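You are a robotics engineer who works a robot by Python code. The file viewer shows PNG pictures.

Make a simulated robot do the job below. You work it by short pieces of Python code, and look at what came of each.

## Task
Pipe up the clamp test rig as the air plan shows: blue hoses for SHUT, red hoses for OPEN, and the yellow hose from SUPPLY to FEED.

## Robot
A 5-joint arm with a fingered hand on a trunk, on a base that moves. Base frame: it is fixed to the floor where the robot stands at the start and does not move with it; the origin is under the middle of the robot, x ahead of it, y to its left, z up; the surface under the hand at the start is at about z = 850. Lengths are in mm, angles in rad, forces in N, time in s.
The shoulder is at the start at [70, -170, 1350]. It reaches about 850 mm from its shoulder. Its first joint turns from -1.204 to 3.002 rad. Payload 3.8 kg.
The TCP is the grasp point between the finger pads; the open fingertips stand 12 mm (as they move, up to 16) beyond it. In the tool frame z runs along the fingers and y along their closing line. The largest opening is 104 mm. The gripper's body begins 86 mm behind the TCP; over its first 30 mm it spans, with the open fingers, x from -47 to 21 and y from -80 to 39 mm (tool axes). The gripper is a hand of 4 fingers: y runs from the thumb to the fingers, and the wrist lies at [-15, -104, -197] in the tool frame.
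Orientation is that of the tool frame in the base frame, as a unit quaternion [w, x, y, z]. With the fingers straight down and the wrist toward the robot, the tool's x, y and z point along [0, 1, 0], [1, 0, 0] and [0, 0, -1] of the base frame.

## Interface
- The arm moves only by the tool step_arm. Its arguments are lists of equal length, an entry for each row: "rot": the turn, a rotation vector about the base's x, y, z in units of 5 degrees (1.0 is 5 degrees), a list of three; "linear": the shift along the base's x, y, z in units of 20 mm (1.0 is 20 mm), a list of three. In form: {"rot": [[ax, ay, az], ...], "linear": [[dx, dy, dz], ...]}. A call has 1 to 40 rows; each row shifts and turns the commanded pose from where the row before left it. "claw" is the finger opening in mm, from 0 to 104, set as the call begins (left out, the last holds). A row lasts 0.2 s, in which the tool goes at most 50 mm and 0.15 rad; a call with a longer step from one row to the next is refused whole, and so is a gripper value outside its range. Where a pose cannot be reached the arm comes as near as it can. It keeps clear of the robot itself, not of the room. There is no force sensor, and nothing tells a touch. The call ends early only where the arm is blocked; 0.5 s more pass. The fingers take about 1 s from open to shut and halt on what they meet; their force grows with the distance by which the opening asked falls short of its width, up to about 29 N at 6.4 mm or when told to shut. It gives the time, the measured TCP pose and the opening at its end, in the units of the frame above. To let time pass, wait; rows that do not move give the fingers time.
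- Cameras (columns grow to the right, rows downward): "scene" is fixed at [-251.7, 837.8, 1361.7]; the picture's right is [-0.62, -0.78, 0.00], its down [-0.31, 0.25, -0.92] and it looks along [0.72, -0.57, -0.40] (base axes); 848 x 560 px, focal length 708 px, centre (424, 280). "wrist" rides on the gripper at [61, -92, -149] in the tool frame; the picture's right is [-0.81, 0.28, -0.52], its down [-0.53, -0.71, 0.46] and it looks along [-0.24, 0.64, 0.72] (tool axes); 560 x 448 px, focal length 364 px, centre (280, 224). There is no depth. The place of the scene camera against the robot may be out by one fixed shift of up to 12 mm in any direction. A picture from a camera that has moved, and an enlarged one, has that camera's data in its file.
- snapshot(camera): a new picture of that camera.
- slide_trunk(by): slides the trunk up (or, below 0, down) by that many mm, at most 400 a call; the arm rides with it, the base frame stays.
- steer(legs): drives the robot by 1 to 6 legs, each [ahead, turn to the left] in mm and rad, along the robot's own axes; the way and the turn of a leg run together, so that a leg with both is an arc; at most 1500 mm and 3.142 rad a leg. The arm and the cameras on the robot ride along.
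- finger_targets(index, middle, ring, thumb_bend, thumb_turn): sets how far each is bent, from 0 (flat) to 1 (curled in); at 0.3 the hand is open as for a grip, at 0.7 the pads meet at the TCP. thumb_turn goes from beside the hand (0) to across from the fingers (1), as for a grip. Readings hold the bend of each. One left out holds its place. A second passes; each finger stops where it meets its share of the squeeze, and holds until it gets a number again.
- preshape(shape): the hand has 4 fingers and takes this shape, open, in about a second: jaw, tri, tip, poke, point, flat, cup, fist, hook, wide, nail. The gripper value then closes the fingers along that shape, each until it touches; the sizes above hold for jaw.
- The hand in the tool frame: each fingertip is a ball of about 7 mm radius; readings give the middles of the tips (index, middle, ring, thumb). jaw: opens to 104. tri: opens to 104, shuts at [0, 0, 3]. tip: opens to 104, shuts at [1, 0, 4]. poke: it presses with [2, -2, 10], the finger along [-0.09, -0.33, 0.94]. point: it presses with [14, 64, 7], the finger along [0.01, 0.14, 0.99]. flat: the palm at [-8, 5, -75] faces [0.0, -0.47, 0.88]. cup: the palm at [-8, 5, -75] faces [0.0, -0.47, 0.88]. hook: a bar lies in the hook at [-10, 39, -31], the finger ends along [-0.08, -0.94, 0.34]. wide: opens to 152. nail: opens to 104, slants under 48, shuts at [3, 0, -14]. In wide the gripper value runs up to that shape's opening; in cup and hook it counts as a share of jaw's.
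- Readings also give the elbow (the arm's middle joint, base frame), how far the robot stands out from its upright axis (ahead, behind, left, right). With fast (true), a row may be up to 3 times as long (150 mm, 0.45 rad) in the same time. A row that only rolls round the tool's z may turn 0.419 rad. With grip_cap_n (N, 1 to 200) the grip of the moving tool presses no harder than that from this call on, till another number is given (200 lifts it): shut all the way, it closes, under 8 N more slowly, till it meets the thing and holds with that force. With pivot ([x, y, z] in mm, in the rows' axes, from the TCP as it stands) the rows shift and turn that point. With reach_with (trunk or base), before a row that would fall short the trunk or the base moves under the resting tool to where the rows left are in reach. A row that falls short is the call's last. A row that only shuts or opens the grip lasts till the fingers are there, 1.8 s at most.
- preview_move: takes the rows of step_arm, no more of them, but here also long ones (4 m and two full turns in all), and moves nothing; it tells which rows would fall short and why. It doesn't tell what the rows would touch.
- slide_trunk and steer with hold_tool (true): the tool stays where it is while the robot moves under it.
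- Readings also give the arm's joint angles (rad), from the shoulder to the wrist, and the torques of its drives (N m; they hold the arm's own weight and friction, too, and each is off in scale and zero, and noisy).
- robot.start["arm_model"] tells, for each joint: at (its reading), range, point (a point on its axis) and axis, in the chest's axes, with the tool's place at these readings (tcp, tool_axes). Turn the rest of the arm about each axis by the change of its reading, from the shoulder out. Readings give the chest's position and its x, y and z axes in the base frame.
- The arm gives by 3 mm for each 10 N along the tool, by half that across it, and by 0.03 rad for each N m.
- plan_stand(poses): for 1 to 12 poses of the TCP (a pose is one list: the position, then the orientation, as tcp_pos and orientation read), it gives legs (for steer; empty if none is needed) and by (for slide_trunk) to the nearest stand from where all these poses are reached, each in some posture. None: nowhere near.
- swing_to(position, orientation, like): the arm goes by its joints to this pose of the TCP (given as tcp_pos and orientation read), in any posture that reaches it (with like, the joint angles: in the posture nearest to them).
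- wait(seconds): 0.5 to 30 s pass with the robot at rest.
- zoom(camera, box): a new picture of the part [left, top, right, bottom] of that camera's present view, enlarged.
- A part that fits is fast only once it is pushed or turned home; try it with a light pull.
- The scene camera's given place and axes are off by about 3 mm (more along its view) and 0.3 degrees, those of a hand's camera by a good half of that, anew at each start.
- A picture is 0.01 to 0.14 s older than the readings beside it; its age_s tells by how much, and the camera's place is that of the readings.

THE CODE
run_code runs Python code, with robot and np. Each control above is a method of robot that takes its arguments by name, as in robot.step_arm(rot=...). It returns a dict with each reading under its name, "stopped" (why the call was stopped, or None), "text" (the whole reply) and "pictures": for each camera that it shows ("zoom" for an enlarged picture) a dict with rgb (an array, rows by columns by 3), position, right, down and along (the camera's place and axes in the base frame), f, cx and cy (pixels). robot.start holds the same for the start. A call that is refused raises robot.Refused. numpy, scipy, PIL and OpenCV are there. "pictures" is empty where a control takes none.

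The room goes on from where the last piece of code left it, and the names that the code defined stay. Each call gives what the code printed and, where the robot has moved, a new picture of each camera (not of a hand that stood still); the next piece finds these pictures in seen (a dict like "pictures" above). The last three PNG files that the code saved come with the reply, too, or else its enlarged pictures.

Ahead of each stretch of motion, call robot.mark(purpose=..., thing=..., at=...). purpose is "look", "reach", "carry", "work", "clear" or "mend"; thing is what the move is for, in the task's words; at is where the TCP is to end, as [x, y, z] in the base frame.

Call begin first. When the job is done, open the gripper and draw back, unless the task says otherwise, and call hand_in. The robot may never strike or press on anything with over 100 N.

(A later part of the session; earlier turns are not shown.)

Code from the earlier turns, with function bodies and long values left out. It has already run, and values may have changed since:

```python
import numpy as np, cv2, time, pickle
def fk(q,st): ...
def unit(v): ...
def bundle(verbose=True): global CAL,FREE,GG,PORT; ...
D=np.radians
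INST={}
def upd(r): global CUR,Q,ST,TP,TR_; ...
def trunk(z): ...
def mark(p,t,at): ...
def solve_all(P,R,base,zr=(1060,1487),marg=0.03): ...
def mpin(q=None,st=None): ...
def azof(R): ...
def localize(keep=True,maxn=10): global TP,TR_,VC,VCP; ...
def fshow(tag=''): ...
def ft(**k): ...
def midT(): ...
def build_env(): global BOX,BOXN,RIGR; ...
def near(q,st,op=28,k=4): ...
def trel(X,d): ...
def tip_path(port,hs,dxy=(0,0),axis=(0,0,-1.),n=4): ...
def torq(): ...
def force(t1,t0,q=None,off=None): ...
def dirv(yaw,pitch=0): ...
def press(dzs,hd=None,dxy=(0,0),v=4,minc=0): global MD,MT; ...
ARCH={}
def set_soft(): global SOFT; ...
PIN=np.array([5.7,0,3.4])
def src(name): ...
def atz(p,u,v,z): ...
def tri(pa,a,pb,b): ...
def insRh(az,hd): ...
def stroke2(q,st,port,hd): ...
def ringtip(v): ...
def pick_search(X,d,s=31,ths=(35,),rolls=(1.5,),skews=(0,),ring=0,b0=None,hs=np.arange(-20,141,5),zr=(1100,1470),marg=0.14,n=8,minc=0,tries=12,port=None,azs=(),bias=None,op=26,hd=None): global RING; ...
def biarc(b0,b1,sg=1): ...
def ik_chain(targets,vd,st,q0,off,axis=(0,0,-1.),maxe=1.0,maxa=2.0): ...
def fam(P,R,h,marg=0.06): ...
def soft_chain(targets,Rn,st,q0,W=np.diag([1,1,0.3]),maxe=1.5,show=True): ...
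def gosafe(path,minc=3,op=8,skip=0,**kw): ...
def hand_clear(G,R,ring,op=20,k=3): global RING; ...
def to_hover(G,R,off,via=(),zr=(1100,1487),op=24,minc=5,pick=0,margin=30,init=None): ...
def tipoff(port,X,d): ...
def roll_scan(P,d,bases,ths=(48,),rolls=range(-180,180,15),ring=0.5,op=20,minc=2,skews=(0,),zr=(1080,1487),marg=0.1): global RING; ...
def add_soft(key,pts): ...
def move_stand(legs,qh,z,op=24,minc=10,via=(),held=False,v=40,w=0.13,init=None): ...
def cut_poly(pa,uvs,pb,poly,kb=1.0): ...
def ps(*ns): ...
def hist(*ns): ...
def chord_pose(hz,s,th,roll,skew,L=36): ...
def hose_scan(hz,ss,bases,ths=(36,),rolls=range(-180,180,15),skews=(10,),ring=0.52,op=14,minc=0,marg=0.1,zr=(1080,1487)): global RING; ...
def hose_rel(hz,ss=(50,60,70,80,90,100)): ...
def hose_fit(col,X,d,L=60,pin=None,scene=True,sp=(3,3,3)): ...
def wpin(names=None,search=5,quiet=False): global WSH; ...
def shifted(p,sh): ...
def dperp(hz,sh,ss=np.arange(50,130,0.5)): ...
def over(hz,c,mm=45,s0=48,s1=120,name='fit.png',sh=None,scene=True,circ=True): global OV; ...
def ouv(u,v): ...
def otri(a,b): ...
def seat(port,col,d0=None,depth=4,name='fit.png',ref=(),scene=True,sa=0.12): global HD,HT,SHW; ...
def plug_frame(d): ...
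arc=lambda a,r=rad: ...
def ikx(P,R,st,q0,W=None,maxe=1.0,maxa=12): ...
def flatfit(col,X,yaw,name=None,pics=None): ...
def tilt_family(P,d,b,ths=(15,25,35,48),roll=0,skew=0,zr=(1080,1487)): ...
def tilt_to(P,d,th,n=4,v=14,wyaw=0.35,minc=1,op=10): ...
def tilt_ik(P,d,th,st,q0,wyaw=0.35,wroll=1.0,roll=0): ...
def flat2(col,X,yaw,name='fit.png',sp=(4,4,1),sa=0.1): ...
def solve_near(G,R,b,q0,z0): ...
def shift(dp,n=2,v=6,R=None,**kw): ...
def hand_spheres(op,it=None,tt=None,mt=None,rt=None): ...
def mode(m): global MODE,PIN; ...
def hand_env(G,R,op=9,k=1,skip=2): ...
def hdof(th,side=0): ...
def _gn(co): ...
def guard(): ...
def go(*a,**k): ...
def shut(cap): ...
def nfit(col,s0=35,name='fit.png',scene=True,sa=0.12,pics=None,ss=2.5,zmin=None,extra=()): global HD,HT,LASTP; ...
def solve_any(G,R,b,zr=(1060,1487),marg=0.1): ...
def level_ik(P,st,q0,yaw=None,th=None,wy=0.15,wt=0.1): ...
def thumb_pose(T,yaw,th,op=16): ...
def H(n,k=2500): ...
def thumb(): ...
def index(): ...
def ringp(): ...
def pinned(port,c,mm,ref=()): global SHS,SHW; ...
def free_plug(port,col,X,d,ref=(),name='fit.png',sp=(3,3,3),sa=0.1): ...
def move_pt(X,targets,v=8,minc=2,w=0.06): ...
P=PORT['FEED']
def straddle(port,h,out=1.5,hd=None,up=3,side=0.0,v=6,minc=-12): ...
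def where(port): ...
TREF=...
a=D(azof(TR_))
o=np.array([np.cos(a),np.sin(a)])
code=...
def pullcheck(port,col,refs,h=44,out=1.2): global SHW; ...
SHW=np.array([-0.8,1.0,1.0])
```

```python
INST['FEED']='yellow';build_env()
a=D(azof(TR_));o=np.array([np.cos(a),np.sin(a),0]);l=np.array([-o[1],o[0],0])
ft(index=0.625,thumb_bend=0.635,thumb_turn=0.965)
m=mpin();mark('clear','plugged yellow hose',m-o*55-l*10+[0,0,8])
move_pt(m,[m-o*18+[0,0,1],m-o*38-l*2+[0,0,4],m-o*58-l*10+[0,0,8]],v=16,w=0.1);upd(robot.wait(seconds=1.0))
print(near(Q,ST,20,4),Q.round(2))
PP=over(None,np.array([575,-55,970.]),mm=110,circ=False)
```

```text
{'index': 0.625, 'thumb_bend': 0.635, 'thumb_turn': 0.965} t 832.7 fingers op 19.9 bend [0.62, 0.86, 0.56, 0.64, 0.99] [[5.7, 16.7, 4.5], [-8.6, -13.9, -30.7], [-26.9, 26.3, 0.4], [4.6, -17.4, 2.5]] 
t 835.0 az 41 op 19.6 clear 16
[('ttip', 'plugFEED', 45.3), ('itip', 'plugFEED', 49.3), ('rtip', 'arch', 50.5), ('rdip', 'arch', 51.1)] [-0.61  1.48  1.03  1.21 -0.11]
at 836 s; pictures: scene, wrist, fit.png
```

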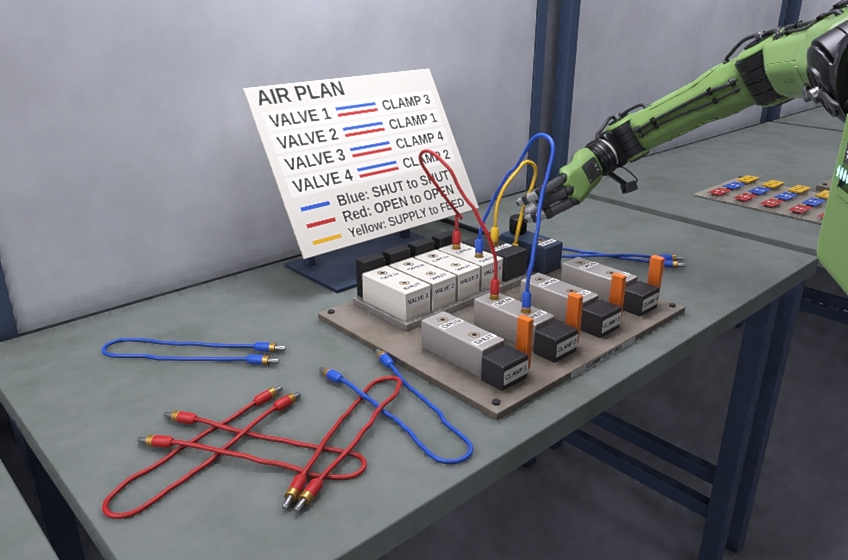

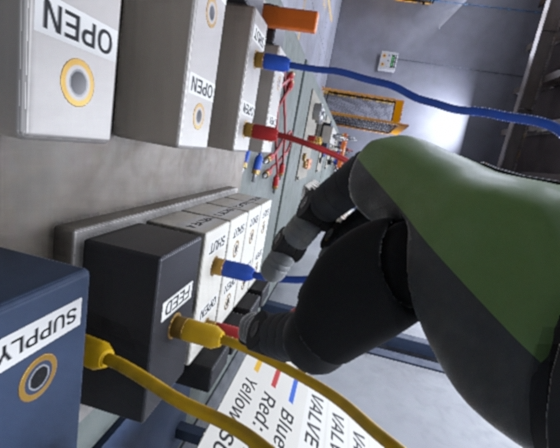

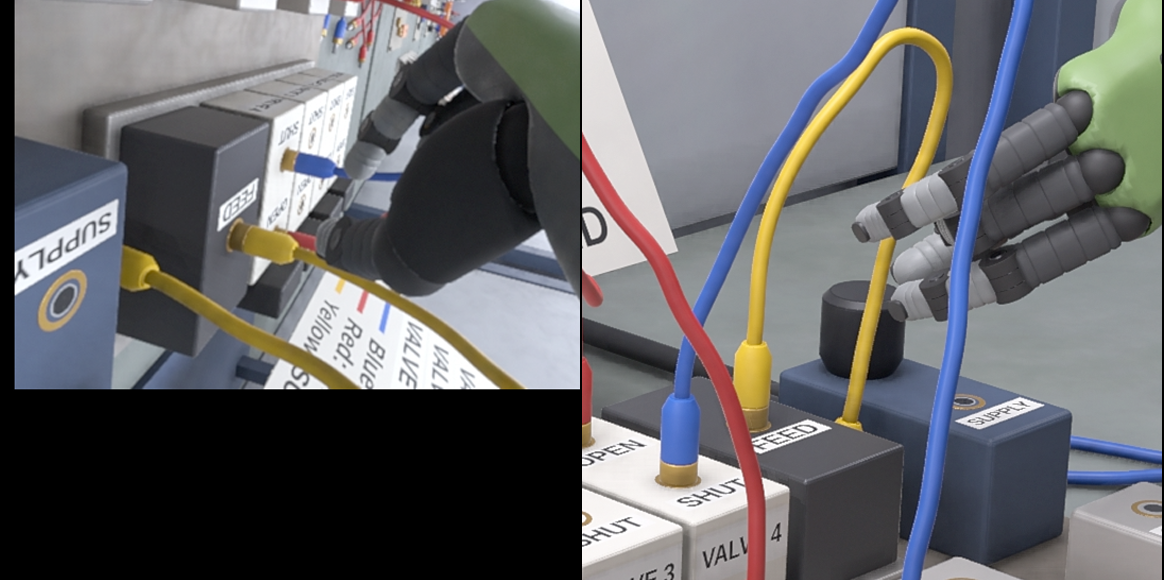

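```python
print(src('cut_poly')[1])
code='''
def ocut(a,b):
    """points a of one panel, cut with the polyline b of the other"""
    fa=ouv(*a[0])[0];fb=ouv(*b[0])[0];return cut_poly(fa,[ouv(*p)[1] for p in a],fb,[ouv(*p)[1] for p in b])
'''
exec(code);open('lib69.py','a').write(code)
L=ocut([(150,272),(175,286),(200,303),(225,320),(250,336),(275,348),(300,360),(325,372),(345,385)],[(848,435),(850,425),(862,360),(873,300),(885,240),(912,180),(935,130),(944,85)])
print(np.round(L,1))
La=ocut([(297,250),(340,270),(400,297),(450,328),(500,372)],[(754,350),(758,280),(768,220),(790,160),(825,105),(865,55)])
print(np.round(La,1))
```

```text
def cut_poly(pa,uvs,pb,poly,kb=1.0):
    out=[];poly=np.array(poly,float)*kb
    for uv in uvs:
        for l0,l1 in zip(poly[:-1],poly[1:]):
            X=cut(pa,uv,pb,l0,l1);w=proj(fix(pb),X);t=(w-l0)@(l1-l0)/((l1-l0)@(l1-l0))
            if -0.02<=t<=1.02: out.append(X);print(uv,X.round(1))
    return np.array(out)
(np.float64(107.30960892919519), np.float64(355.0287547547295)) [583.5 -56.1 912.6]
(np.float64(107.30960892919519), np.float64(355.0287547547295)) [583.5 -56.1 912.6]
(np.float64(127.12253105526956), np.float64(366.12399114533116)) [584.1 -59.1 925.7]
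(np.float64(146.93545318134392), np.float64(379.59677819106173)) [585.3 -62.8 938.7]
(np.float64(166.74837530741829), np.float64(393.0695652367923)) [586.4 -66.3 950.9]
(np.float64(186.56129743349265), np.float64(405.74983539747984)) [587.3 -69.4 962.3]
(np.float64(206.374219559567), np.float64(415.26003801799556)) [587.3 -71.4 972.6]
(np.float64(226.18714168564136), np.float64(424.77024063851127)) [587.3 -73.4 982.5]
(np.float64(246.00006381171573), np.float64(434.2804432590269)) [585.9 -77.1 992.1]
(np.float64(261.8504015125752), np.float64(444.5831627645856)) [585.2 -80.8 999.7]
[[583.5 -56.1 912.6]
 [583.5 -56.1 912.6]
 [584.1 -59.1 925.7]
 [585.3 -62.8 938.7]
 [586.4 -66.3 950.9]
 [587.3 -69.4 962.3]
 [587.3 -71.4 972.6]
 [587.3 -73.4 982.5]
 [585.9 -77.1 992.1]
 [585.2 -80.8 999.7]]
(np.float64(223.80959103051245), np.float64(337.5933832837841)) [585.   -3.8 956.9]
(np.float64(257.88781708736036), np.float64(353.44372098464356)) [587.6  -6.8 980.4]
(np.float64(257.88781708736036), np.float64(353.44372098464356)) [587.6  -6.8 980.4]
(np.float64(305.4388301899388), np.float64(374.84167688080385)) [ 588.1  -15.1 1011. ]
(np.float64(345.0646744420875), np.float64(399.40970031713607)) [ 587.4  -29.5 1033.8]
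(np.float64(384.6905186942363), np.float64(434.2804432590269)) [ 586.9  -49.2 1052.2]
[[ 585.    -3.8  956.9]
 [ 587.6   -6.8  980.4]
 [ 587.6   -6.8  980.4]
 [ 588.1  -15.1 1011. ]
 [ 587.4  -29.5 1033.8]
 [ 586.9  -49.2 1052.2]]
at 836 s; pictures: none, as the robot has not moved
```

```python
print(src('add_soft')[1])
ARCH['y']=np.vstack([La[[0,1,3,4,5]],[[587,-75,1075],[586,-100,1082]]]);
try: set_soft()
except Exception as e: print(e)
hd=hdof(31,-1);T_=np.array([584.5,-60,929.])
for az in (15,20,25,30,35,40):
    R=insRh(az,hd);a=D(az);o=np.array([np.cos(a),np.sin(a),0])
    for nm,Pq in (('pick',T_+o*2),('sup',PORT['SUP']+[0,0,60]),('home',PORT['SUP']+[0,0,32])):
        print(az,nm,[(q.round(2).tolist(),round(z),near(q,np.r_[ST[:3],z],20 if nm=='pick' else 6,4)) for q,z in solve_all(Pq-R@PIN,R,ST,(1100,1487),0.1)])
```

```text
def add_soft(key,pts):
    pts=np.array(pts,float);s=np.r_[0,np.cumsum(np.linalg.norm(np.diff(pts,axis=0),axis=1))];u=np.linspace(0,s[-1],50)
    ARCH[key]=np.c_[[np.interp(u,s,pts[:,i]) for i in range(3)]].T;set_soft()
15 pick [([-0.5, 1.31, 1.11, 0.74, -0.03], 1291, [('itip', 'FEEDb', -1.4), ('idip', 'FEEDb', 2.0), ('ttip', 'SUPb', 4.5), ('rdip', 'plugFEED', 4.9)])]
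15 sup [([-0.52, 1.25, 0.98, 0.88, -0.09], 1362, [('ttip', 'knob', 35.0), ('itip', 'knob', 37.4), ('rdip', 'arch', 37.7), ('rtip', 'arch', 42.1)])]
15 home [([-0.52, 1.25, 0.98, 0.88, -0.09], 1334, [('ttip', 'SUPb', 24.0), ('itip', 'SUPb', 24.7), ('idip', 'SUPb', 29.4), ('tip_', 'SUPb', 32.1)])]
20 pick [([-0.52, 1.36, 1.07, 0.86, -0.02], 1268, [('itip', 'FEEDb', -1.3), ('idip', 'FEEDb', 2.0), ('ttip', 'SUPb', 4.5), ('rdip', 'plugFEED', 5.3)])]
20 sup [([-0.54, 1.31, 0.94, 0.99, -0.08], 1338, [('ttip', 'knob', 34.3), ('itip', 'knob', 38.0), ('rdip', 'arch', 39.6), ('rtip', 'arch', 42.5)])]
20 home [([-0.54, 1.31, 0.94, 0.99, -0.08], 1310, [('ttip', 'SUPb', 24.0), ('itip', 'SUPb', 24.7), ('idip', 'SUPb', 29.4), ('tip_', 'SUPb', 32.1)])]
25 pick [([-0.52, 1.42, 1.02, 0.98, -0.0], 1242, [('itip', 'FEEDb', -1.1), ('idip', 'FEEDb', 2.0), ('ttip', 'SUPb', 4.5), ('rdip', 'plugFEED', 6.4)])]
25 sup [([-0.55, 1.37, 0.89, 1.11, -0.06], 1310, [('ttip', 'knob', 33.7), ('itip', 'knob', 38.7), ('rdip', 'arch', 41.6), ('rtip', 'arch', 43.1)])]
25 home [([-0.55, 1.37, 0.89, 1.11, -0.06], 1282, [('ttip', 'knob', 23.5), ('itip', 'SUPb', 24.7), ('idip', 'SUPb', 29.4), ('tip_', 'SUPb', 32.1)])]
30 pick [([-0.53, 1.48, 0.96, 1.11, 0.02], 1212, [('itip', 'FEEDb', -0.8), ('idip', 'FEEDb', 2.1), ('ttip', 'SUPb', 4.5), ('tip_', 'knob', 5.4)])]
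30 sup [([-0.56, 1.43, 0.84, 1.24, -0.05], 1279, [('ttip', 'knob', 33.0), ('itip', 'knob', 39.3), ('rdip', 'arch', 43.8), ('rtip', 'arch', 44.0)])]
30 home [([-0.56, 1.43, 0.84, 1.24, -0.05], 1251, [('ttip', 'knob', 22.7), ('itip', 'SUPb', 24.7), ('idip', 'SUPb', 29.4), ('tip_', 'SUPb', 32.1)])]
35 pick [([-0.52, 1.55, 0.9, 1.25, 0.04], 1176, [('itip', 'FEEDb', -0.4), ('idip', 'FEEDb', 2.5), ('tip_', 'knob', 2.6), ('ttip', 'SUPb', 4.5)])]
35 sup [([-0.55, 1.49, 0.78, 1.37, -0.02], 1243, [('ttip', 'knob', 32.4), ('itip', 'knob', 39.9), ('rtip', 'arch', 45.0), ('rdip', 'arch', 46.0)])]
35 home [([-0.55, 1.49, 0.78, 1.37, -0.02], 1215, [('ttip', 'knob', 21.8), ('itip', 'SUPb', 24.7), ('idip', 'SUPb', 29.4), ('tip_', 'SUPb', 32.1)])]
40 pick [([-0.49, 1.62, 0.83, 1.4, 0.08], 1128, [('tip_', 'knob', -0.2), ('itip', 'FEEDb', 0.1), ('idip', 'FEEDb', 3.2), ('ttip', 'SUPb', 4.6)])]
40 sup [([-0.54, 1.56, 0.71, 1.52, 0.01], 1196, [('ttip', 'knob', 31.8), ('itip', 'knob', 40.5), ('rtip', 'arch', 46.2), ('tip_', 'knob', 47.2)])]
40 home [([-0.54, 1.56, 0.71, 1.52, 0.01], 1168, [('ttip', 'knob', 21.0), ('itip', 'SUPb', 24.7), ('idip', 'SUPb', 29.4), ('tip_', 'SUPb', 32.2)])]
at 836 s; pictures: none, as the robot has not moved
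```

```python
T_=np.array([584.8,-61.2,933.5]);o=dirv(16,0);mark('reach','yellow hose, free end',T_)
ft(index=0.63,thumb_bend=0.64,ring=0.6);upd(robot.wait(seconds=0.5));RING=np.array(CUR['fingertips'][2])
SHW=wpin(['SUP','C4O','C3O']);m=TP+TR_@midT()+SHW
move_pt(m,[(m+T_-o*38)/2+[0,-4,4],T_-o*34+[0,0,5],T_-o*17+[0,0,1]],v=14,w=0.1,minc=1)
SHW=wpin(['SUP','C4O','C3O']);print(TP+TR_@midT()+SHW,near(Q,ST,16,4))
PP=over(None,T_,mm=45,sh=SHW)
```

```text
{'index': 0.63, 'thumb_bend': 0.64, 'ring': 0.6} t 836.9 fingers op 18.3 bend [0.63, 0.86, 0.6, 0.64, 0.99] [[5.7, 16.7, 4.5], [-8.6, -13.9, -30.7], [-26.7, 21.6, -0.1], [3.9, -16.3, 3.1]] 
wpin ['SUP', 'C4O', 'C3O'] [-0.4  0.6  0.7] res 0.12
t 839.8 az 23 op 18.2 clear 17
wpin ['SUP', 'C4O'] [-0.6  0.8 -0.2] res 0.06
[566.61 -66.78 934.21] [('itip', 'FEEDb', 8.4), ('idip', 'FEEDb', 8.5), ('ttip', 'SUPb', 8.9), ('tip_', 'SUPb', 17.1)]
at 840 s; pictures: scene, wrist, fit.png
```

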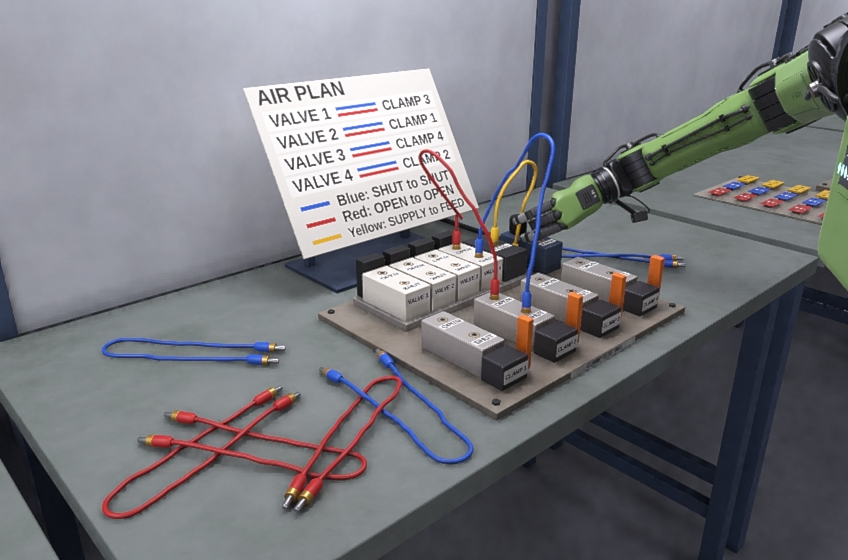

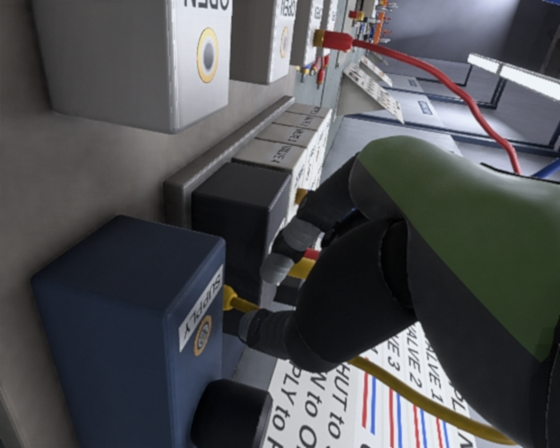

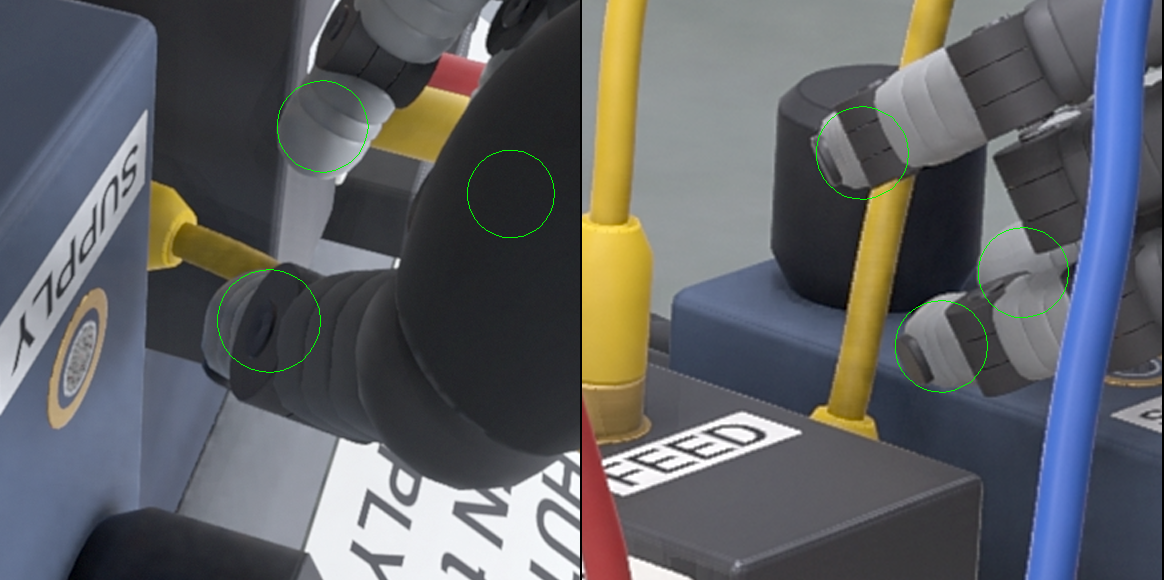

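```python
L=ocut([(182,238),(215,253),(245,267)],[(846,425),(858,350),(880,240),(893,185)])
p=L[-1];u=unit(L[-1]-L[0]);T_=p+u*((931.5-p[2])/u[2]);print(T_,u)
m=TP+TR_@midT()+SHW;o=dirv(16,0)
move_pt(m,[T_-o*8+[0,0,0.5],T_+o*1.7],v=7,minc=-1)
SHW=wpin(['SUP','C4O','C3O']);print(TP+TR_@midT()+SHW-T_,near(Q,ST,16,4))
PP=over(None,T_,mm=36,sh=SHW)
```

```text
(np.float64(195.29812224264415), np.float64(186.9194579800932)) [584.1 -56.6 914. ]
(np.float64(220.11356119426458), np.float64(198.1992029581025)) [584.4 -57.8 920. ]
(np.float64(242.67305115028313), np.float64(208.7269649375778)) [584.6 -58.9 925.4]
[584.9  -60.12 931.5 ] [ 0.04 -0.2   0.98]
t 841.1 az 16 op 18.2 clear 10
wpin ['SUP'] [0.1 0.5 1.6] res 0.02
[2.87 0.36 3.38] [('itip', 'FEEDb', 3.5), ('idip', 'FEEDb', 5.2), ('ttip', 'SUPb', 7.7), ('rdip', 'plugFEED', 11.3)]
at 841 s; pictures: scene, wrist, fit.png
```

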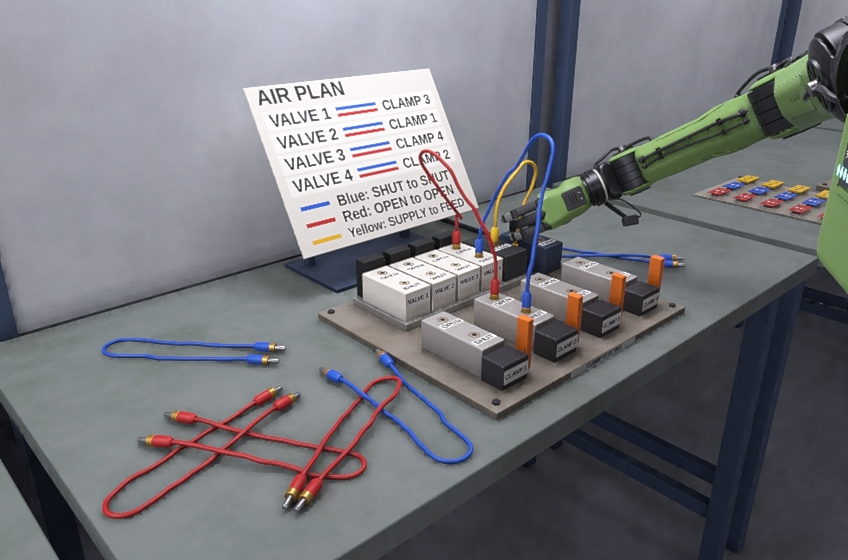

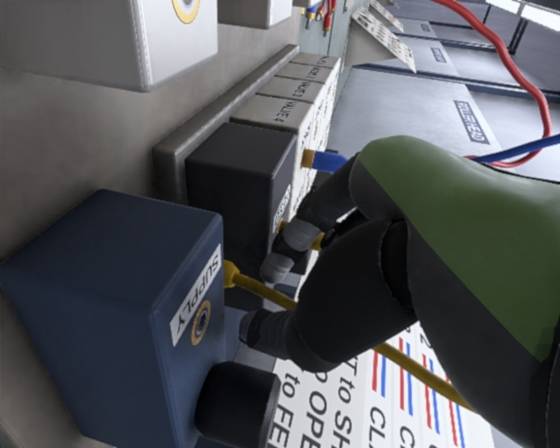

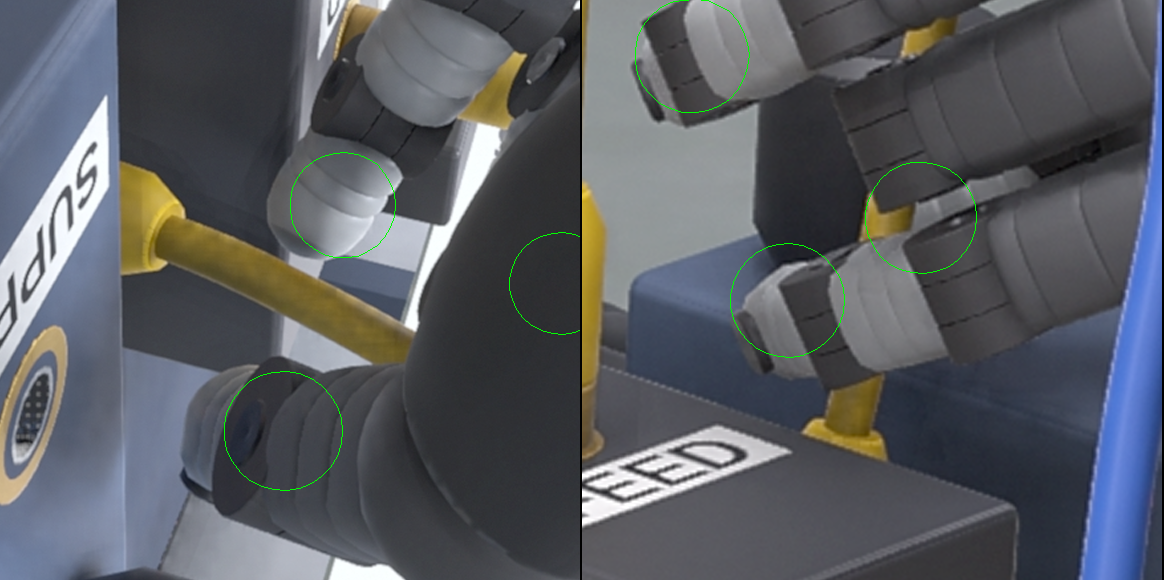

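```python
m=mpin();move_pt(m,[m-o*1.3],v=4,minc=-2)
ft(index=0.70,thumb_bend=0.71,thumb_turn=0.965);upd(robot.wait(seconds=0.5));fshow()
assert CUR['opening']>2.5
P=PORT['SUP'];mark('carry','yellow hose end to SUPPLY',P+[0,0,66])
m=TP+TR_@midT()+SHW-[0,0,2.5]
move_pt(m,[m+[0,3,20],m+[-1,2,50],m+[-4,-5,64],P+[3,12,79]],v=14,w=0.1,minc=-2);upd(robot.wait(seconds=0.5));fshow()
PP=over(None,P+[0,10,45],mm=60,sh=SHW)
```

```text
t 841.6 az 16 op 18.2 clear 11
{'index': 0.7, 'thumb_bend': 0.71, 'thumb_turn': 0.965} t 842.5 fingers op 4.1 bend [0.67, 0.86, 0.6, 0.69, 0.99] [[6.1, 8.6, 4.5], [-8.6, -13.9, -30.7], [-26.7, 21.6, -0.1], [5.2, -9.2, 3.5]] 
 t 843.0 fingers op 4.1 bend [0.67, 0.86, 0.6, 0.69, 0.99] [[6.1, 8.6, 4.5], [-8.6, -13.9, -30.7], [-26.7, 21.6, -0.1], [5.2, -9.2, 3.5]] 
t 845.6 az 33 op 3.9 clear 4
 t 846.1 fingers op 3.9 bend [0.67, 0.86, 0.6, 0.69, 0.99] [[6.1, 8.6, 4.5], [-8.6, -13.9, -30.7], [-26.7, 21.6, -0.1], [5.2, -9.2, 3.5]]
at 846 s; pictures: scene, wrist, fit.png
```

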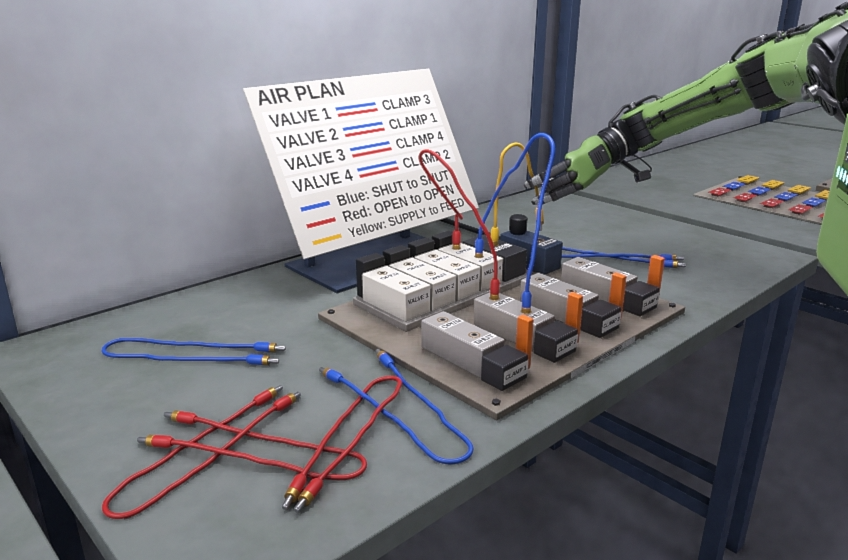

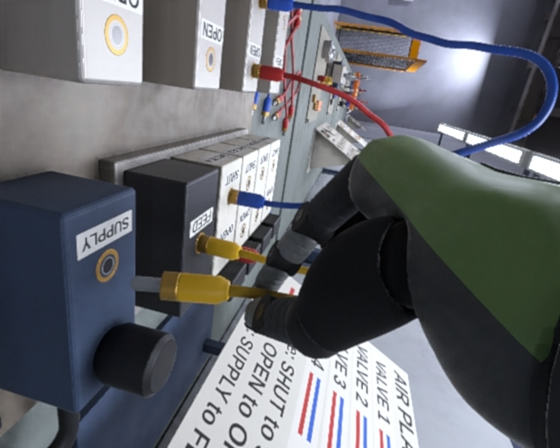

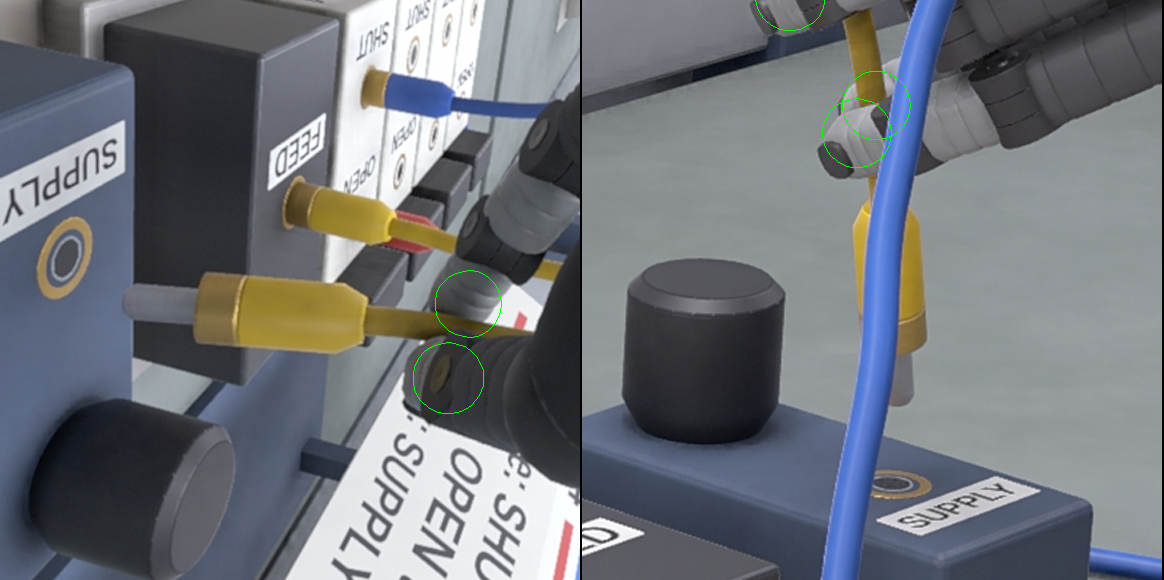

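```python
X=otri((125,302),(899,404));X2=otri((365,321),(879,198));d=unit(X-X2)
X,d=free_plug('SUP','yellow',X,d,ref=['C4O'],sp=(1.5,1.5,1.5),sa=0.04)
HT=TR_.T@(X-SHW-TP);HD=TR_.T@d;trel(X-SHW,d)
```

```text
tri [ 570.9 -106.9  932.8] gap 0.7
   tri [569.2 -95.  979.6] gap 1.5
n [70, 47] shifts [[0.1, 0.2, 1.5], [-0.1, -0.1, -0.1]] tip-port [3.5, -4.4, 16.9] tilt [3.1, -13.9]
  theta 26.1 side -14.6 {'i': [67.8, 7.2, -2.7], 'm': [89.9, -21.8, 22.4], 'r': [101.6, 11.9, -13.0], 't': [64.6, -10.3, -2.2]} op 3.9
at 846 s; pictures: fit.png
```

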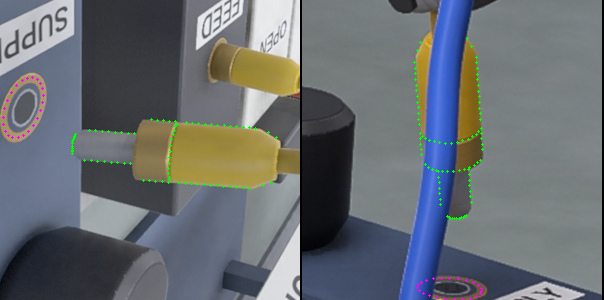

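```python
t,R_,_,_=fk(Q,ST);MT=R_.T@(X-t);MD=R_.T@d
ax=unit(d*0.35+np.array([0,0,-0.65]))
path=tip_path('SUP',[9,3.5],axis=ax);print(path[-1].round(2),round(azof(fk(path[-1],ST)[1])))
gosafe(path,minc=2,op=6,skip=1,v=8,w=0.06,acc=4,v1=3);upd(robot.wait(seconds=0.5))
X,d=free_plug('SUP','yellow',P+[0,0,3.5],ax,ref=['C4O'],sp=(2,2,1.5),sa=0.06)
HT=TR_.T@(X-SHW-TP);HD=TR_.T@d;trel(X-SHW,d)
```

```text
[-0.43  1.33  0.8   1.27  0.01] 31
path: min clear (22.0, 'rtip', 'arch') at 0.16 self 250 z 992.0 1006.0 len 22.0
t 847.5 stopped None tcp [568.7, -98.6, 992.4] op 4.1 st [-142.5, 133.4, 0.695, 1292.9] q [-0.43, 1.32, 0.8, 1.27, 0.0] model-meas [-0.3, 1.0, 0.5] 0.22
   joints allow a turn about the tool's z of : [0.0, -0.349]
   rows 6 end err [0.0, -0.1, 1.0] [0.01, -0.11, -0.34]
n [65, 55] shifts [[-0.8, 0.4, 2.5], [-0.1, -0.1, -0.1]] tip-port [0.2, -4.2, 4.7] tilt [1.2, -8.6]
  theta 24.5 side -17.8 {'i': [69.3, 8.6, -2.5], 'm': [89.4, -23.0, 24.0], 'r': [103.9, 9.7, -11.3], 't': [65.4, -10.3, -1.4]} op 4.1
at 848 s; pictures: scene, wrist, fit.png
```

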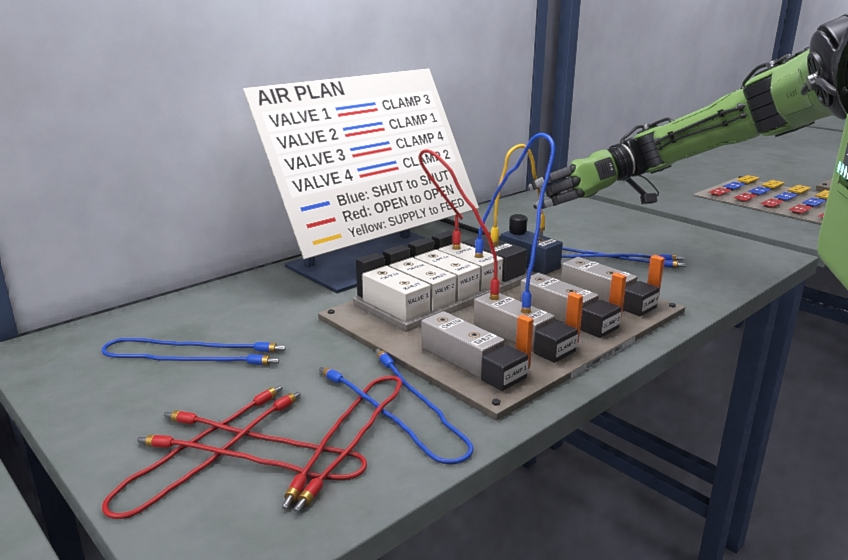

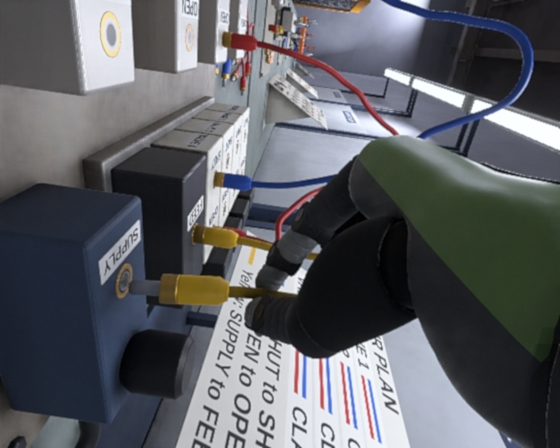

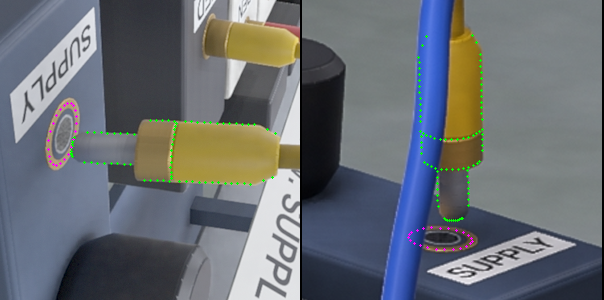

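```python
mark('work','yellow hose plug into SUPPLY',P+[0,0,44])
move_pt(X,[P+[0,-0.2,3.0]],v=4);upd(robot.wait(seconds=0.5))
X,d=free_plug('SUP','yellow',P+[0,0,3.0],d,ref=['C4O'],sp=(1.5,1.5,1.5),sa=0.04,name=None)
if np.hypot(*(X-P)[:2])<2:
    TREF=torq();move_pt(X,[P+[0,0,1.0],P+[0,-1,-3.5]],v=3)
    X,d=seat('SUP','yellow',d0=d,depth=3.5,name=None);where('SUP');print(force(torq(),TREF)[0])
PP=over(None,P+[0,0,30],mm=45,sh=SHW)
```

```text
t 848.8 az 31 op 4.1 clear 33
n [68, 49] shifts [[-0.4, 0.2, 1.6], [-0.1, -0.1, -0.1]] tip-port [0.1, 0.7, 2.9] tilt [1.4, -7.9]
t 850.4 az 30 op 3.7 clear 32
seat n [55, 38] tip-port [-0.2, 0.3, -2.6] top leans [-1.7, 7.5]
  theta 25.5 side -17.1 {'i': [67.0, 6.9, -3.1], 'm': [88.1, -24.5, 22.9], 'r': [101.5, 8.5, -12.5], 't': [63.4, -12.1, -2.0]} op 3.7
  out/left/up  mid [4.9, 6.0, 62.3] index [6.2, 15.5, 62.8] thumb [3.6, -3.6, 61.8] az 30 op 3.7 [('ttip', 'knob', 31.6), ('rdip', 'arch', 36.6)]
[1.  0.7 0.6]
at 850 s; pictures: scene, wrist, fit.png
```

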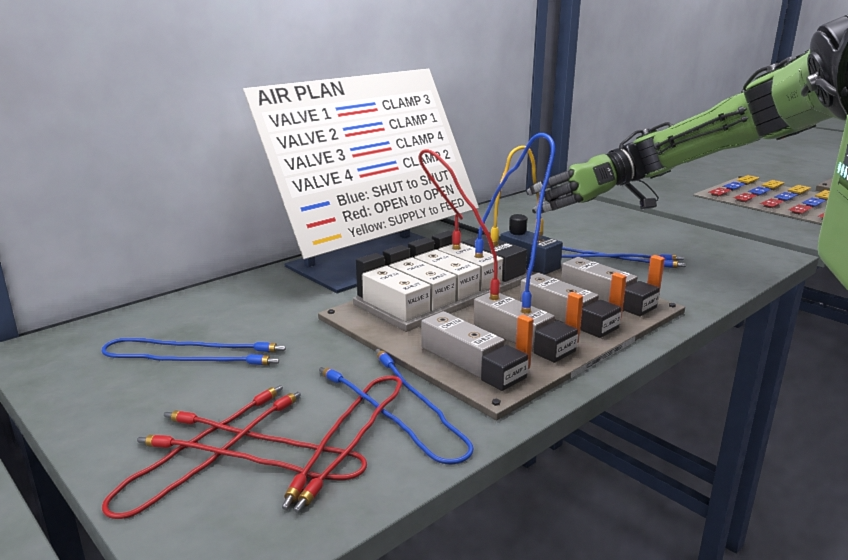

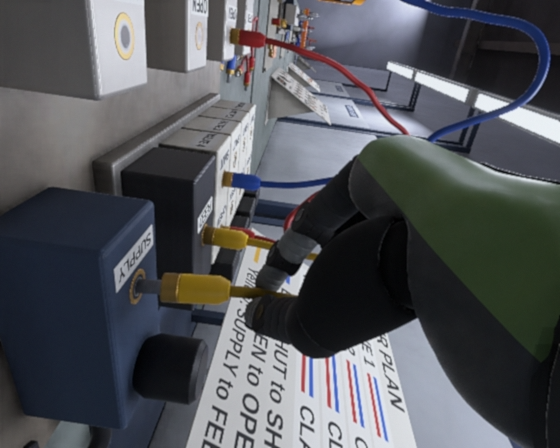

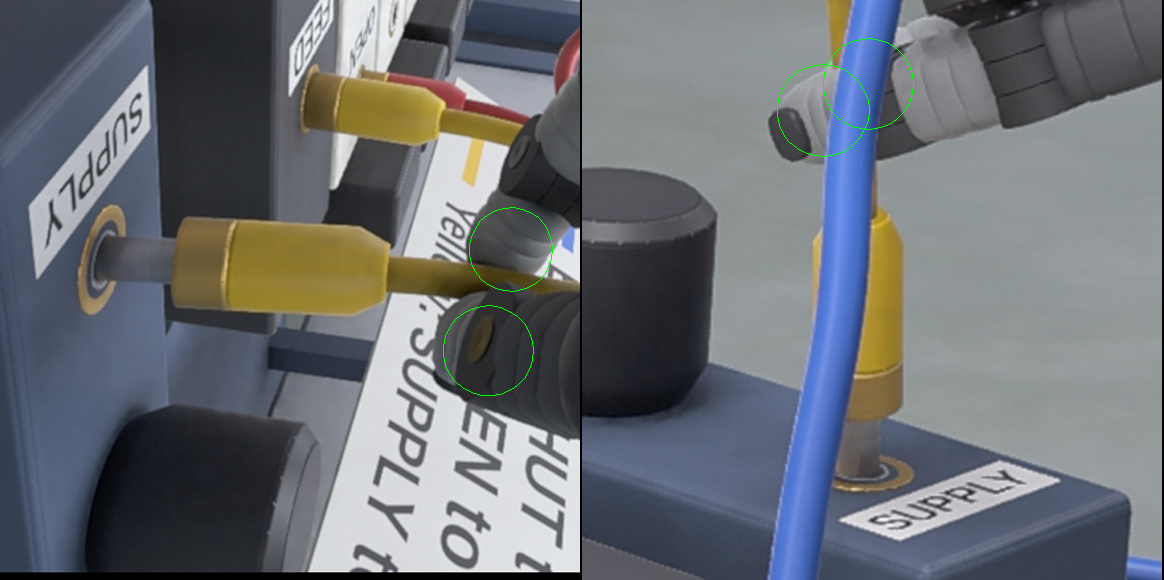

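```python
a=D(azof(TR_));o=np.array([np.cos(a),np.sin(a),0]);l=np.array([-o[1],o[0],0])
w=-o*2.8-l*7.0
press([-1.5,-3.5,-6,-10],hd=hdof(30,-6),dxy=w[:2],v=4)
SHW=wpin(['SUP','C4O']);X,d=seat('SUP','yellow',d0=np.zeros(3),depth=7,name=None);where('SUP')
PP=over(None,P+[0,0,30],mm=45,sh=SHW)
```

```text
t 851.6 tcp [569.7, -102.7, 974.1] op 1.6 torq [ 1.67 17.64 -0.71  0.38  0.18] F [-0.1  0.1  2.7]
wpin ['SUP', 'C4O'] [1.3 1.  0.2] res 0.03
seat n [55, 42] tip-port [0.3, 0.3, -4.4] top leans [-5.1, -2.7]
  theta 35.9 side -5.5 {'i': [55.1, 8.9, -9.1], 'm': [85.1, -16.5, 10.4], 'r': [85.3, 19.2, -25.0], 't': [55.7, -7.0, -10.2]} op 1.6
  out/left/up  mid [4.4, 0.3, 51.7] index [4.4, 8.3, 51.4] thumb [4.4, -7.7, 52.0] az 27 op 1.6 [('ttip', 'knob', 26.9), ('itip', 'knob', 33.1)]
at 852 s; pictures: scene, wrist, fit.png
```

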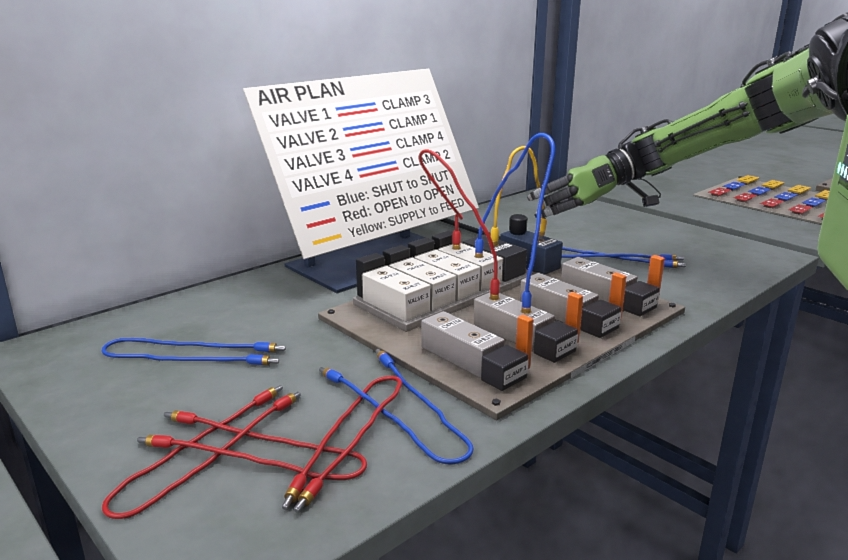

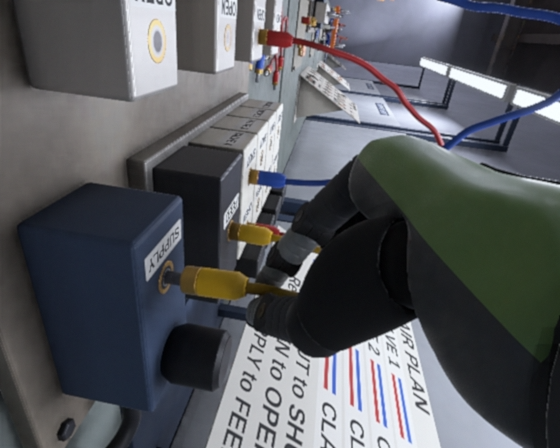

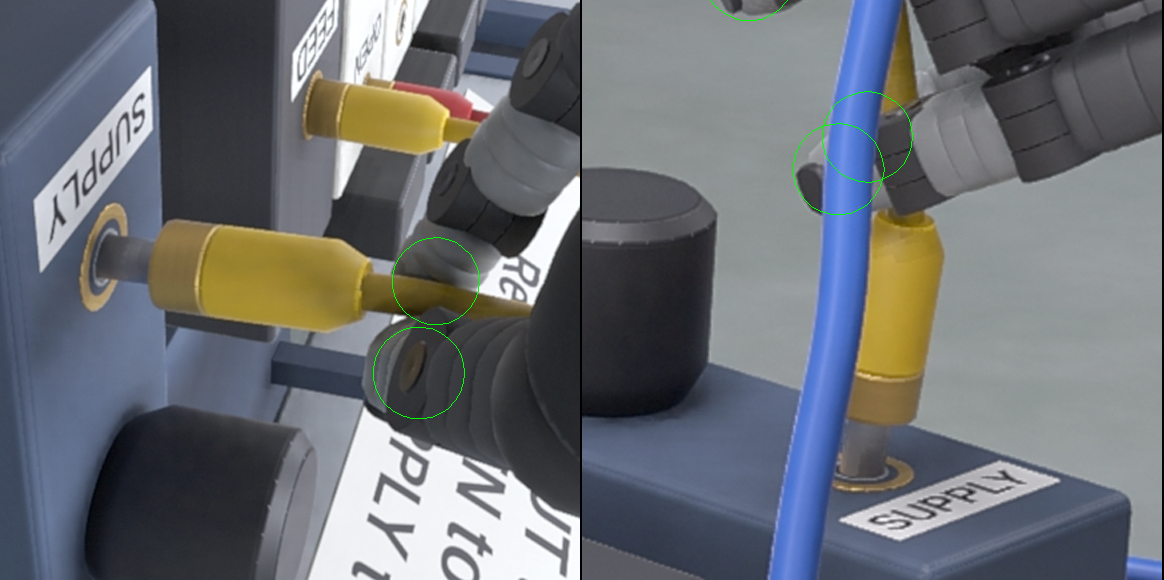

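```python
ft(index=0.648,thumb_bend=0.665,thumb_turn=0.965);upd(robot.wait(seconds=0.5))
straddle('SUP',52,out=0.5,up=0)
SHW=wpin(['SUP','C4O']);X,d=seat('SUP','yellow',d0=np.zeros(3),depth=5,name=None);where('SUP')
PP=over(None,P+[0,0,35],mm=45,sh=SHW)
```

```text
{'index': 0.648, 'thumb_bend': 0.665, 'thumb_turn': 0.965} t 852.5 fingers op 13.5 bend [0.64, 0.86, 0.6, 0.67, 0.99] [[6.4, 15.4, 3.2], [-8.6, -13.9, -30.7], [-26.7, 21.6, -0.1], [5.6, -14.3, 4.4]] 
t 854.2 tcp [567.0, -104.3, 975.0] op 13.5 torq [ 2.25 17.17 -1.19  0.44  0.17] F [0.7 1.4 1.5]
wpin ['SUP', 'C4O'] [-0.3 -1.   0.7] res 0.13
seat n [50, 36] tip-port [0.1, 0.2, -4.1] top leans [-4.1, 1.7]
  theta 34.1 side -4.3 {'i': [57.3, 10.0, -0.3], 'm': [86.4, -21.6, 19.4], 'r': [86.9, 14.0, -16.1], 't': [55.1, -19.6, -1.7]} op 13.5
  out/left/up  mid [-1.8, -1.4, 52.2] index [-2.3, 13.5, 52.4] thumb [-1.2, -16.3, 52.0] az 28 op 13.5 [('ttip', 'knob', 29.0), ('itip', 'knob', 34.9)]
at 854 s; pictures: scene, wrist, fit.png
```

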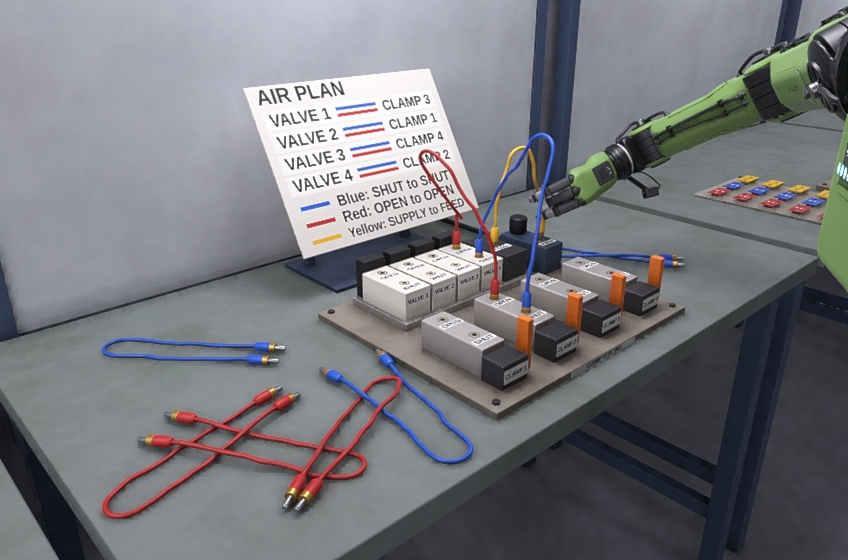

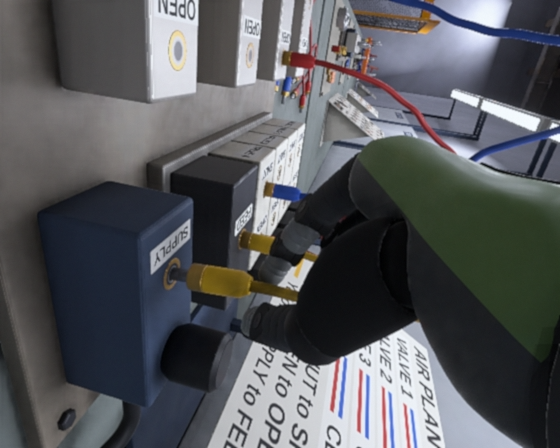

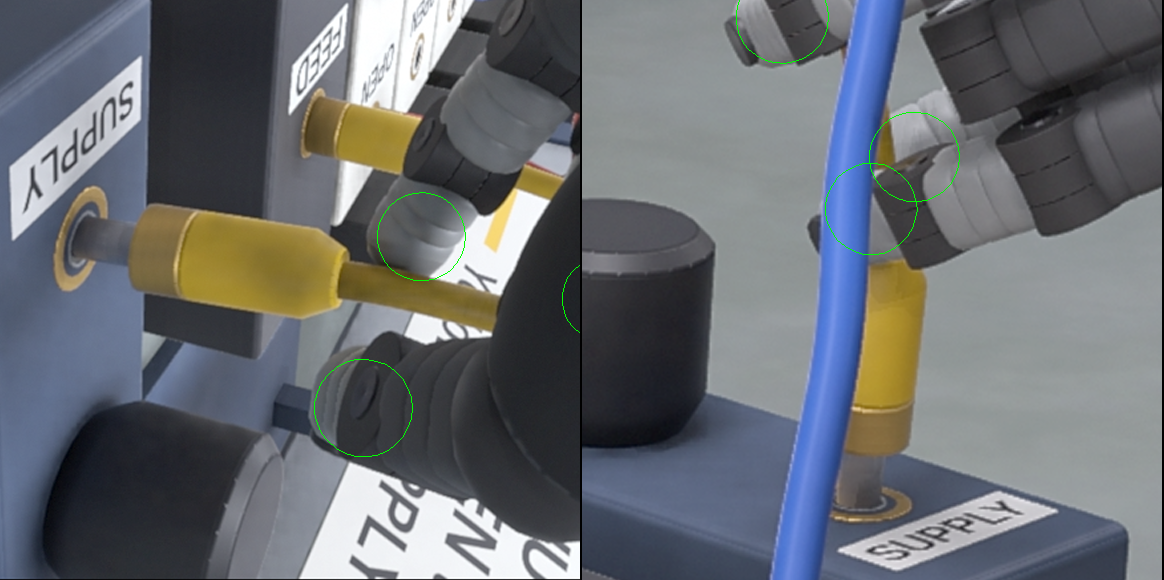

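```python
ft(index=0.71,thumb_bend=0.72,thumb_turn=0.965);upd(robot.wait(seconds=0.5));fshow();where('SUP')
assert CUR['opening']>2.5
m=TP+TR_@midT()+SHW;w=P+o*0.5-m;TREF=torq()
press([-1,-3,-5],hd=hdof(31,-2),dxy=w[:2],v=4)
trunk(ST[3]-9);print(force(torq(),TREF)[0],CUR['opening'])
SHW=wpin(['SUP','C4O']);X,d=seat('SUP','yellow',d0=np.zeros(3),depth=10,name=None);where('SUP')
PP=over(None,P+[0,0,28],mm=40,sh=SHW)
```

```text
{'index': 0.71, 'thumb_bend': 0.72, 'thumb_turn': 0.965} t 855.1 fingers op 3.5 bend [0.68, 0.86, 0.6, 0.7, 0.99] [[7.1, 10.0, 3.8], [-8.6, -13.9, -30.7], [-26.7, 21.6, -0.1], [5.0, -8.9, 3.5]] 
 t 855.6 fingers op 3.5 bend [0.68, 0.86, 0.6, 0.7, 0.99] [[7.1, 10.0, 3.8], [-8.6, -13.9, -30.7], [-26.7, 21.6, -0.1], [4.9, -9.0, 3.6]] 
  out/left/up  mid [-2.0, -1.4, 52.4] index [-2.3, 8.1, 51.5] thumb [-1.6, -10.9, 53.2] az 28 op 3.5 [('ttip', 'knob', 29.0), ('itip', 'knob', 34.7)]
t 856.6 tcp [567.2, -100.9, 971.7] op 3.2 torq [ 0.74 14.96 -0.61  0.07  0.22] F [-1.6 -1.9  5.7]
t 857.4 stopped None tcp [566.1, -102.2, 964.2] op 2.9 st [-144.0, 133.4, 0.695, 1284.2] q [-0.54, 1.37, 0.88, 1.14, -0.05] model-meas [0.8, 1.7, 0.1] 0.19
[-0.6 -0.2  7.6] 2.9
wpin ['SUP', 'C4O'] [-0.7 -1.8  2.5] res 0.33
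seat n [38, 32] tip-port [0.8, -0.5, -10.5] top leans [1.6, -1.0]
  theta 29.6 side -0.1 {'i': [53.6, 9.7, 3.5], 'm': [84.0, -11.7, 25.9], 'r': [84.1, 23.7, -9.0], 't': [56.2, -7.9, 2.8]} op 2.9
  out/left/up  mid [-1.8, -1.4, 44.4] index [-2.0, 7.4, 43.3] thumb [-1.5, -10.2, 45.5] az 27 op 2.9 [('ttip', 'knob', 24.4), ('itip', 'knob', 31.6)]
at 858 s; pictures: scene, wrist, fit.png
```

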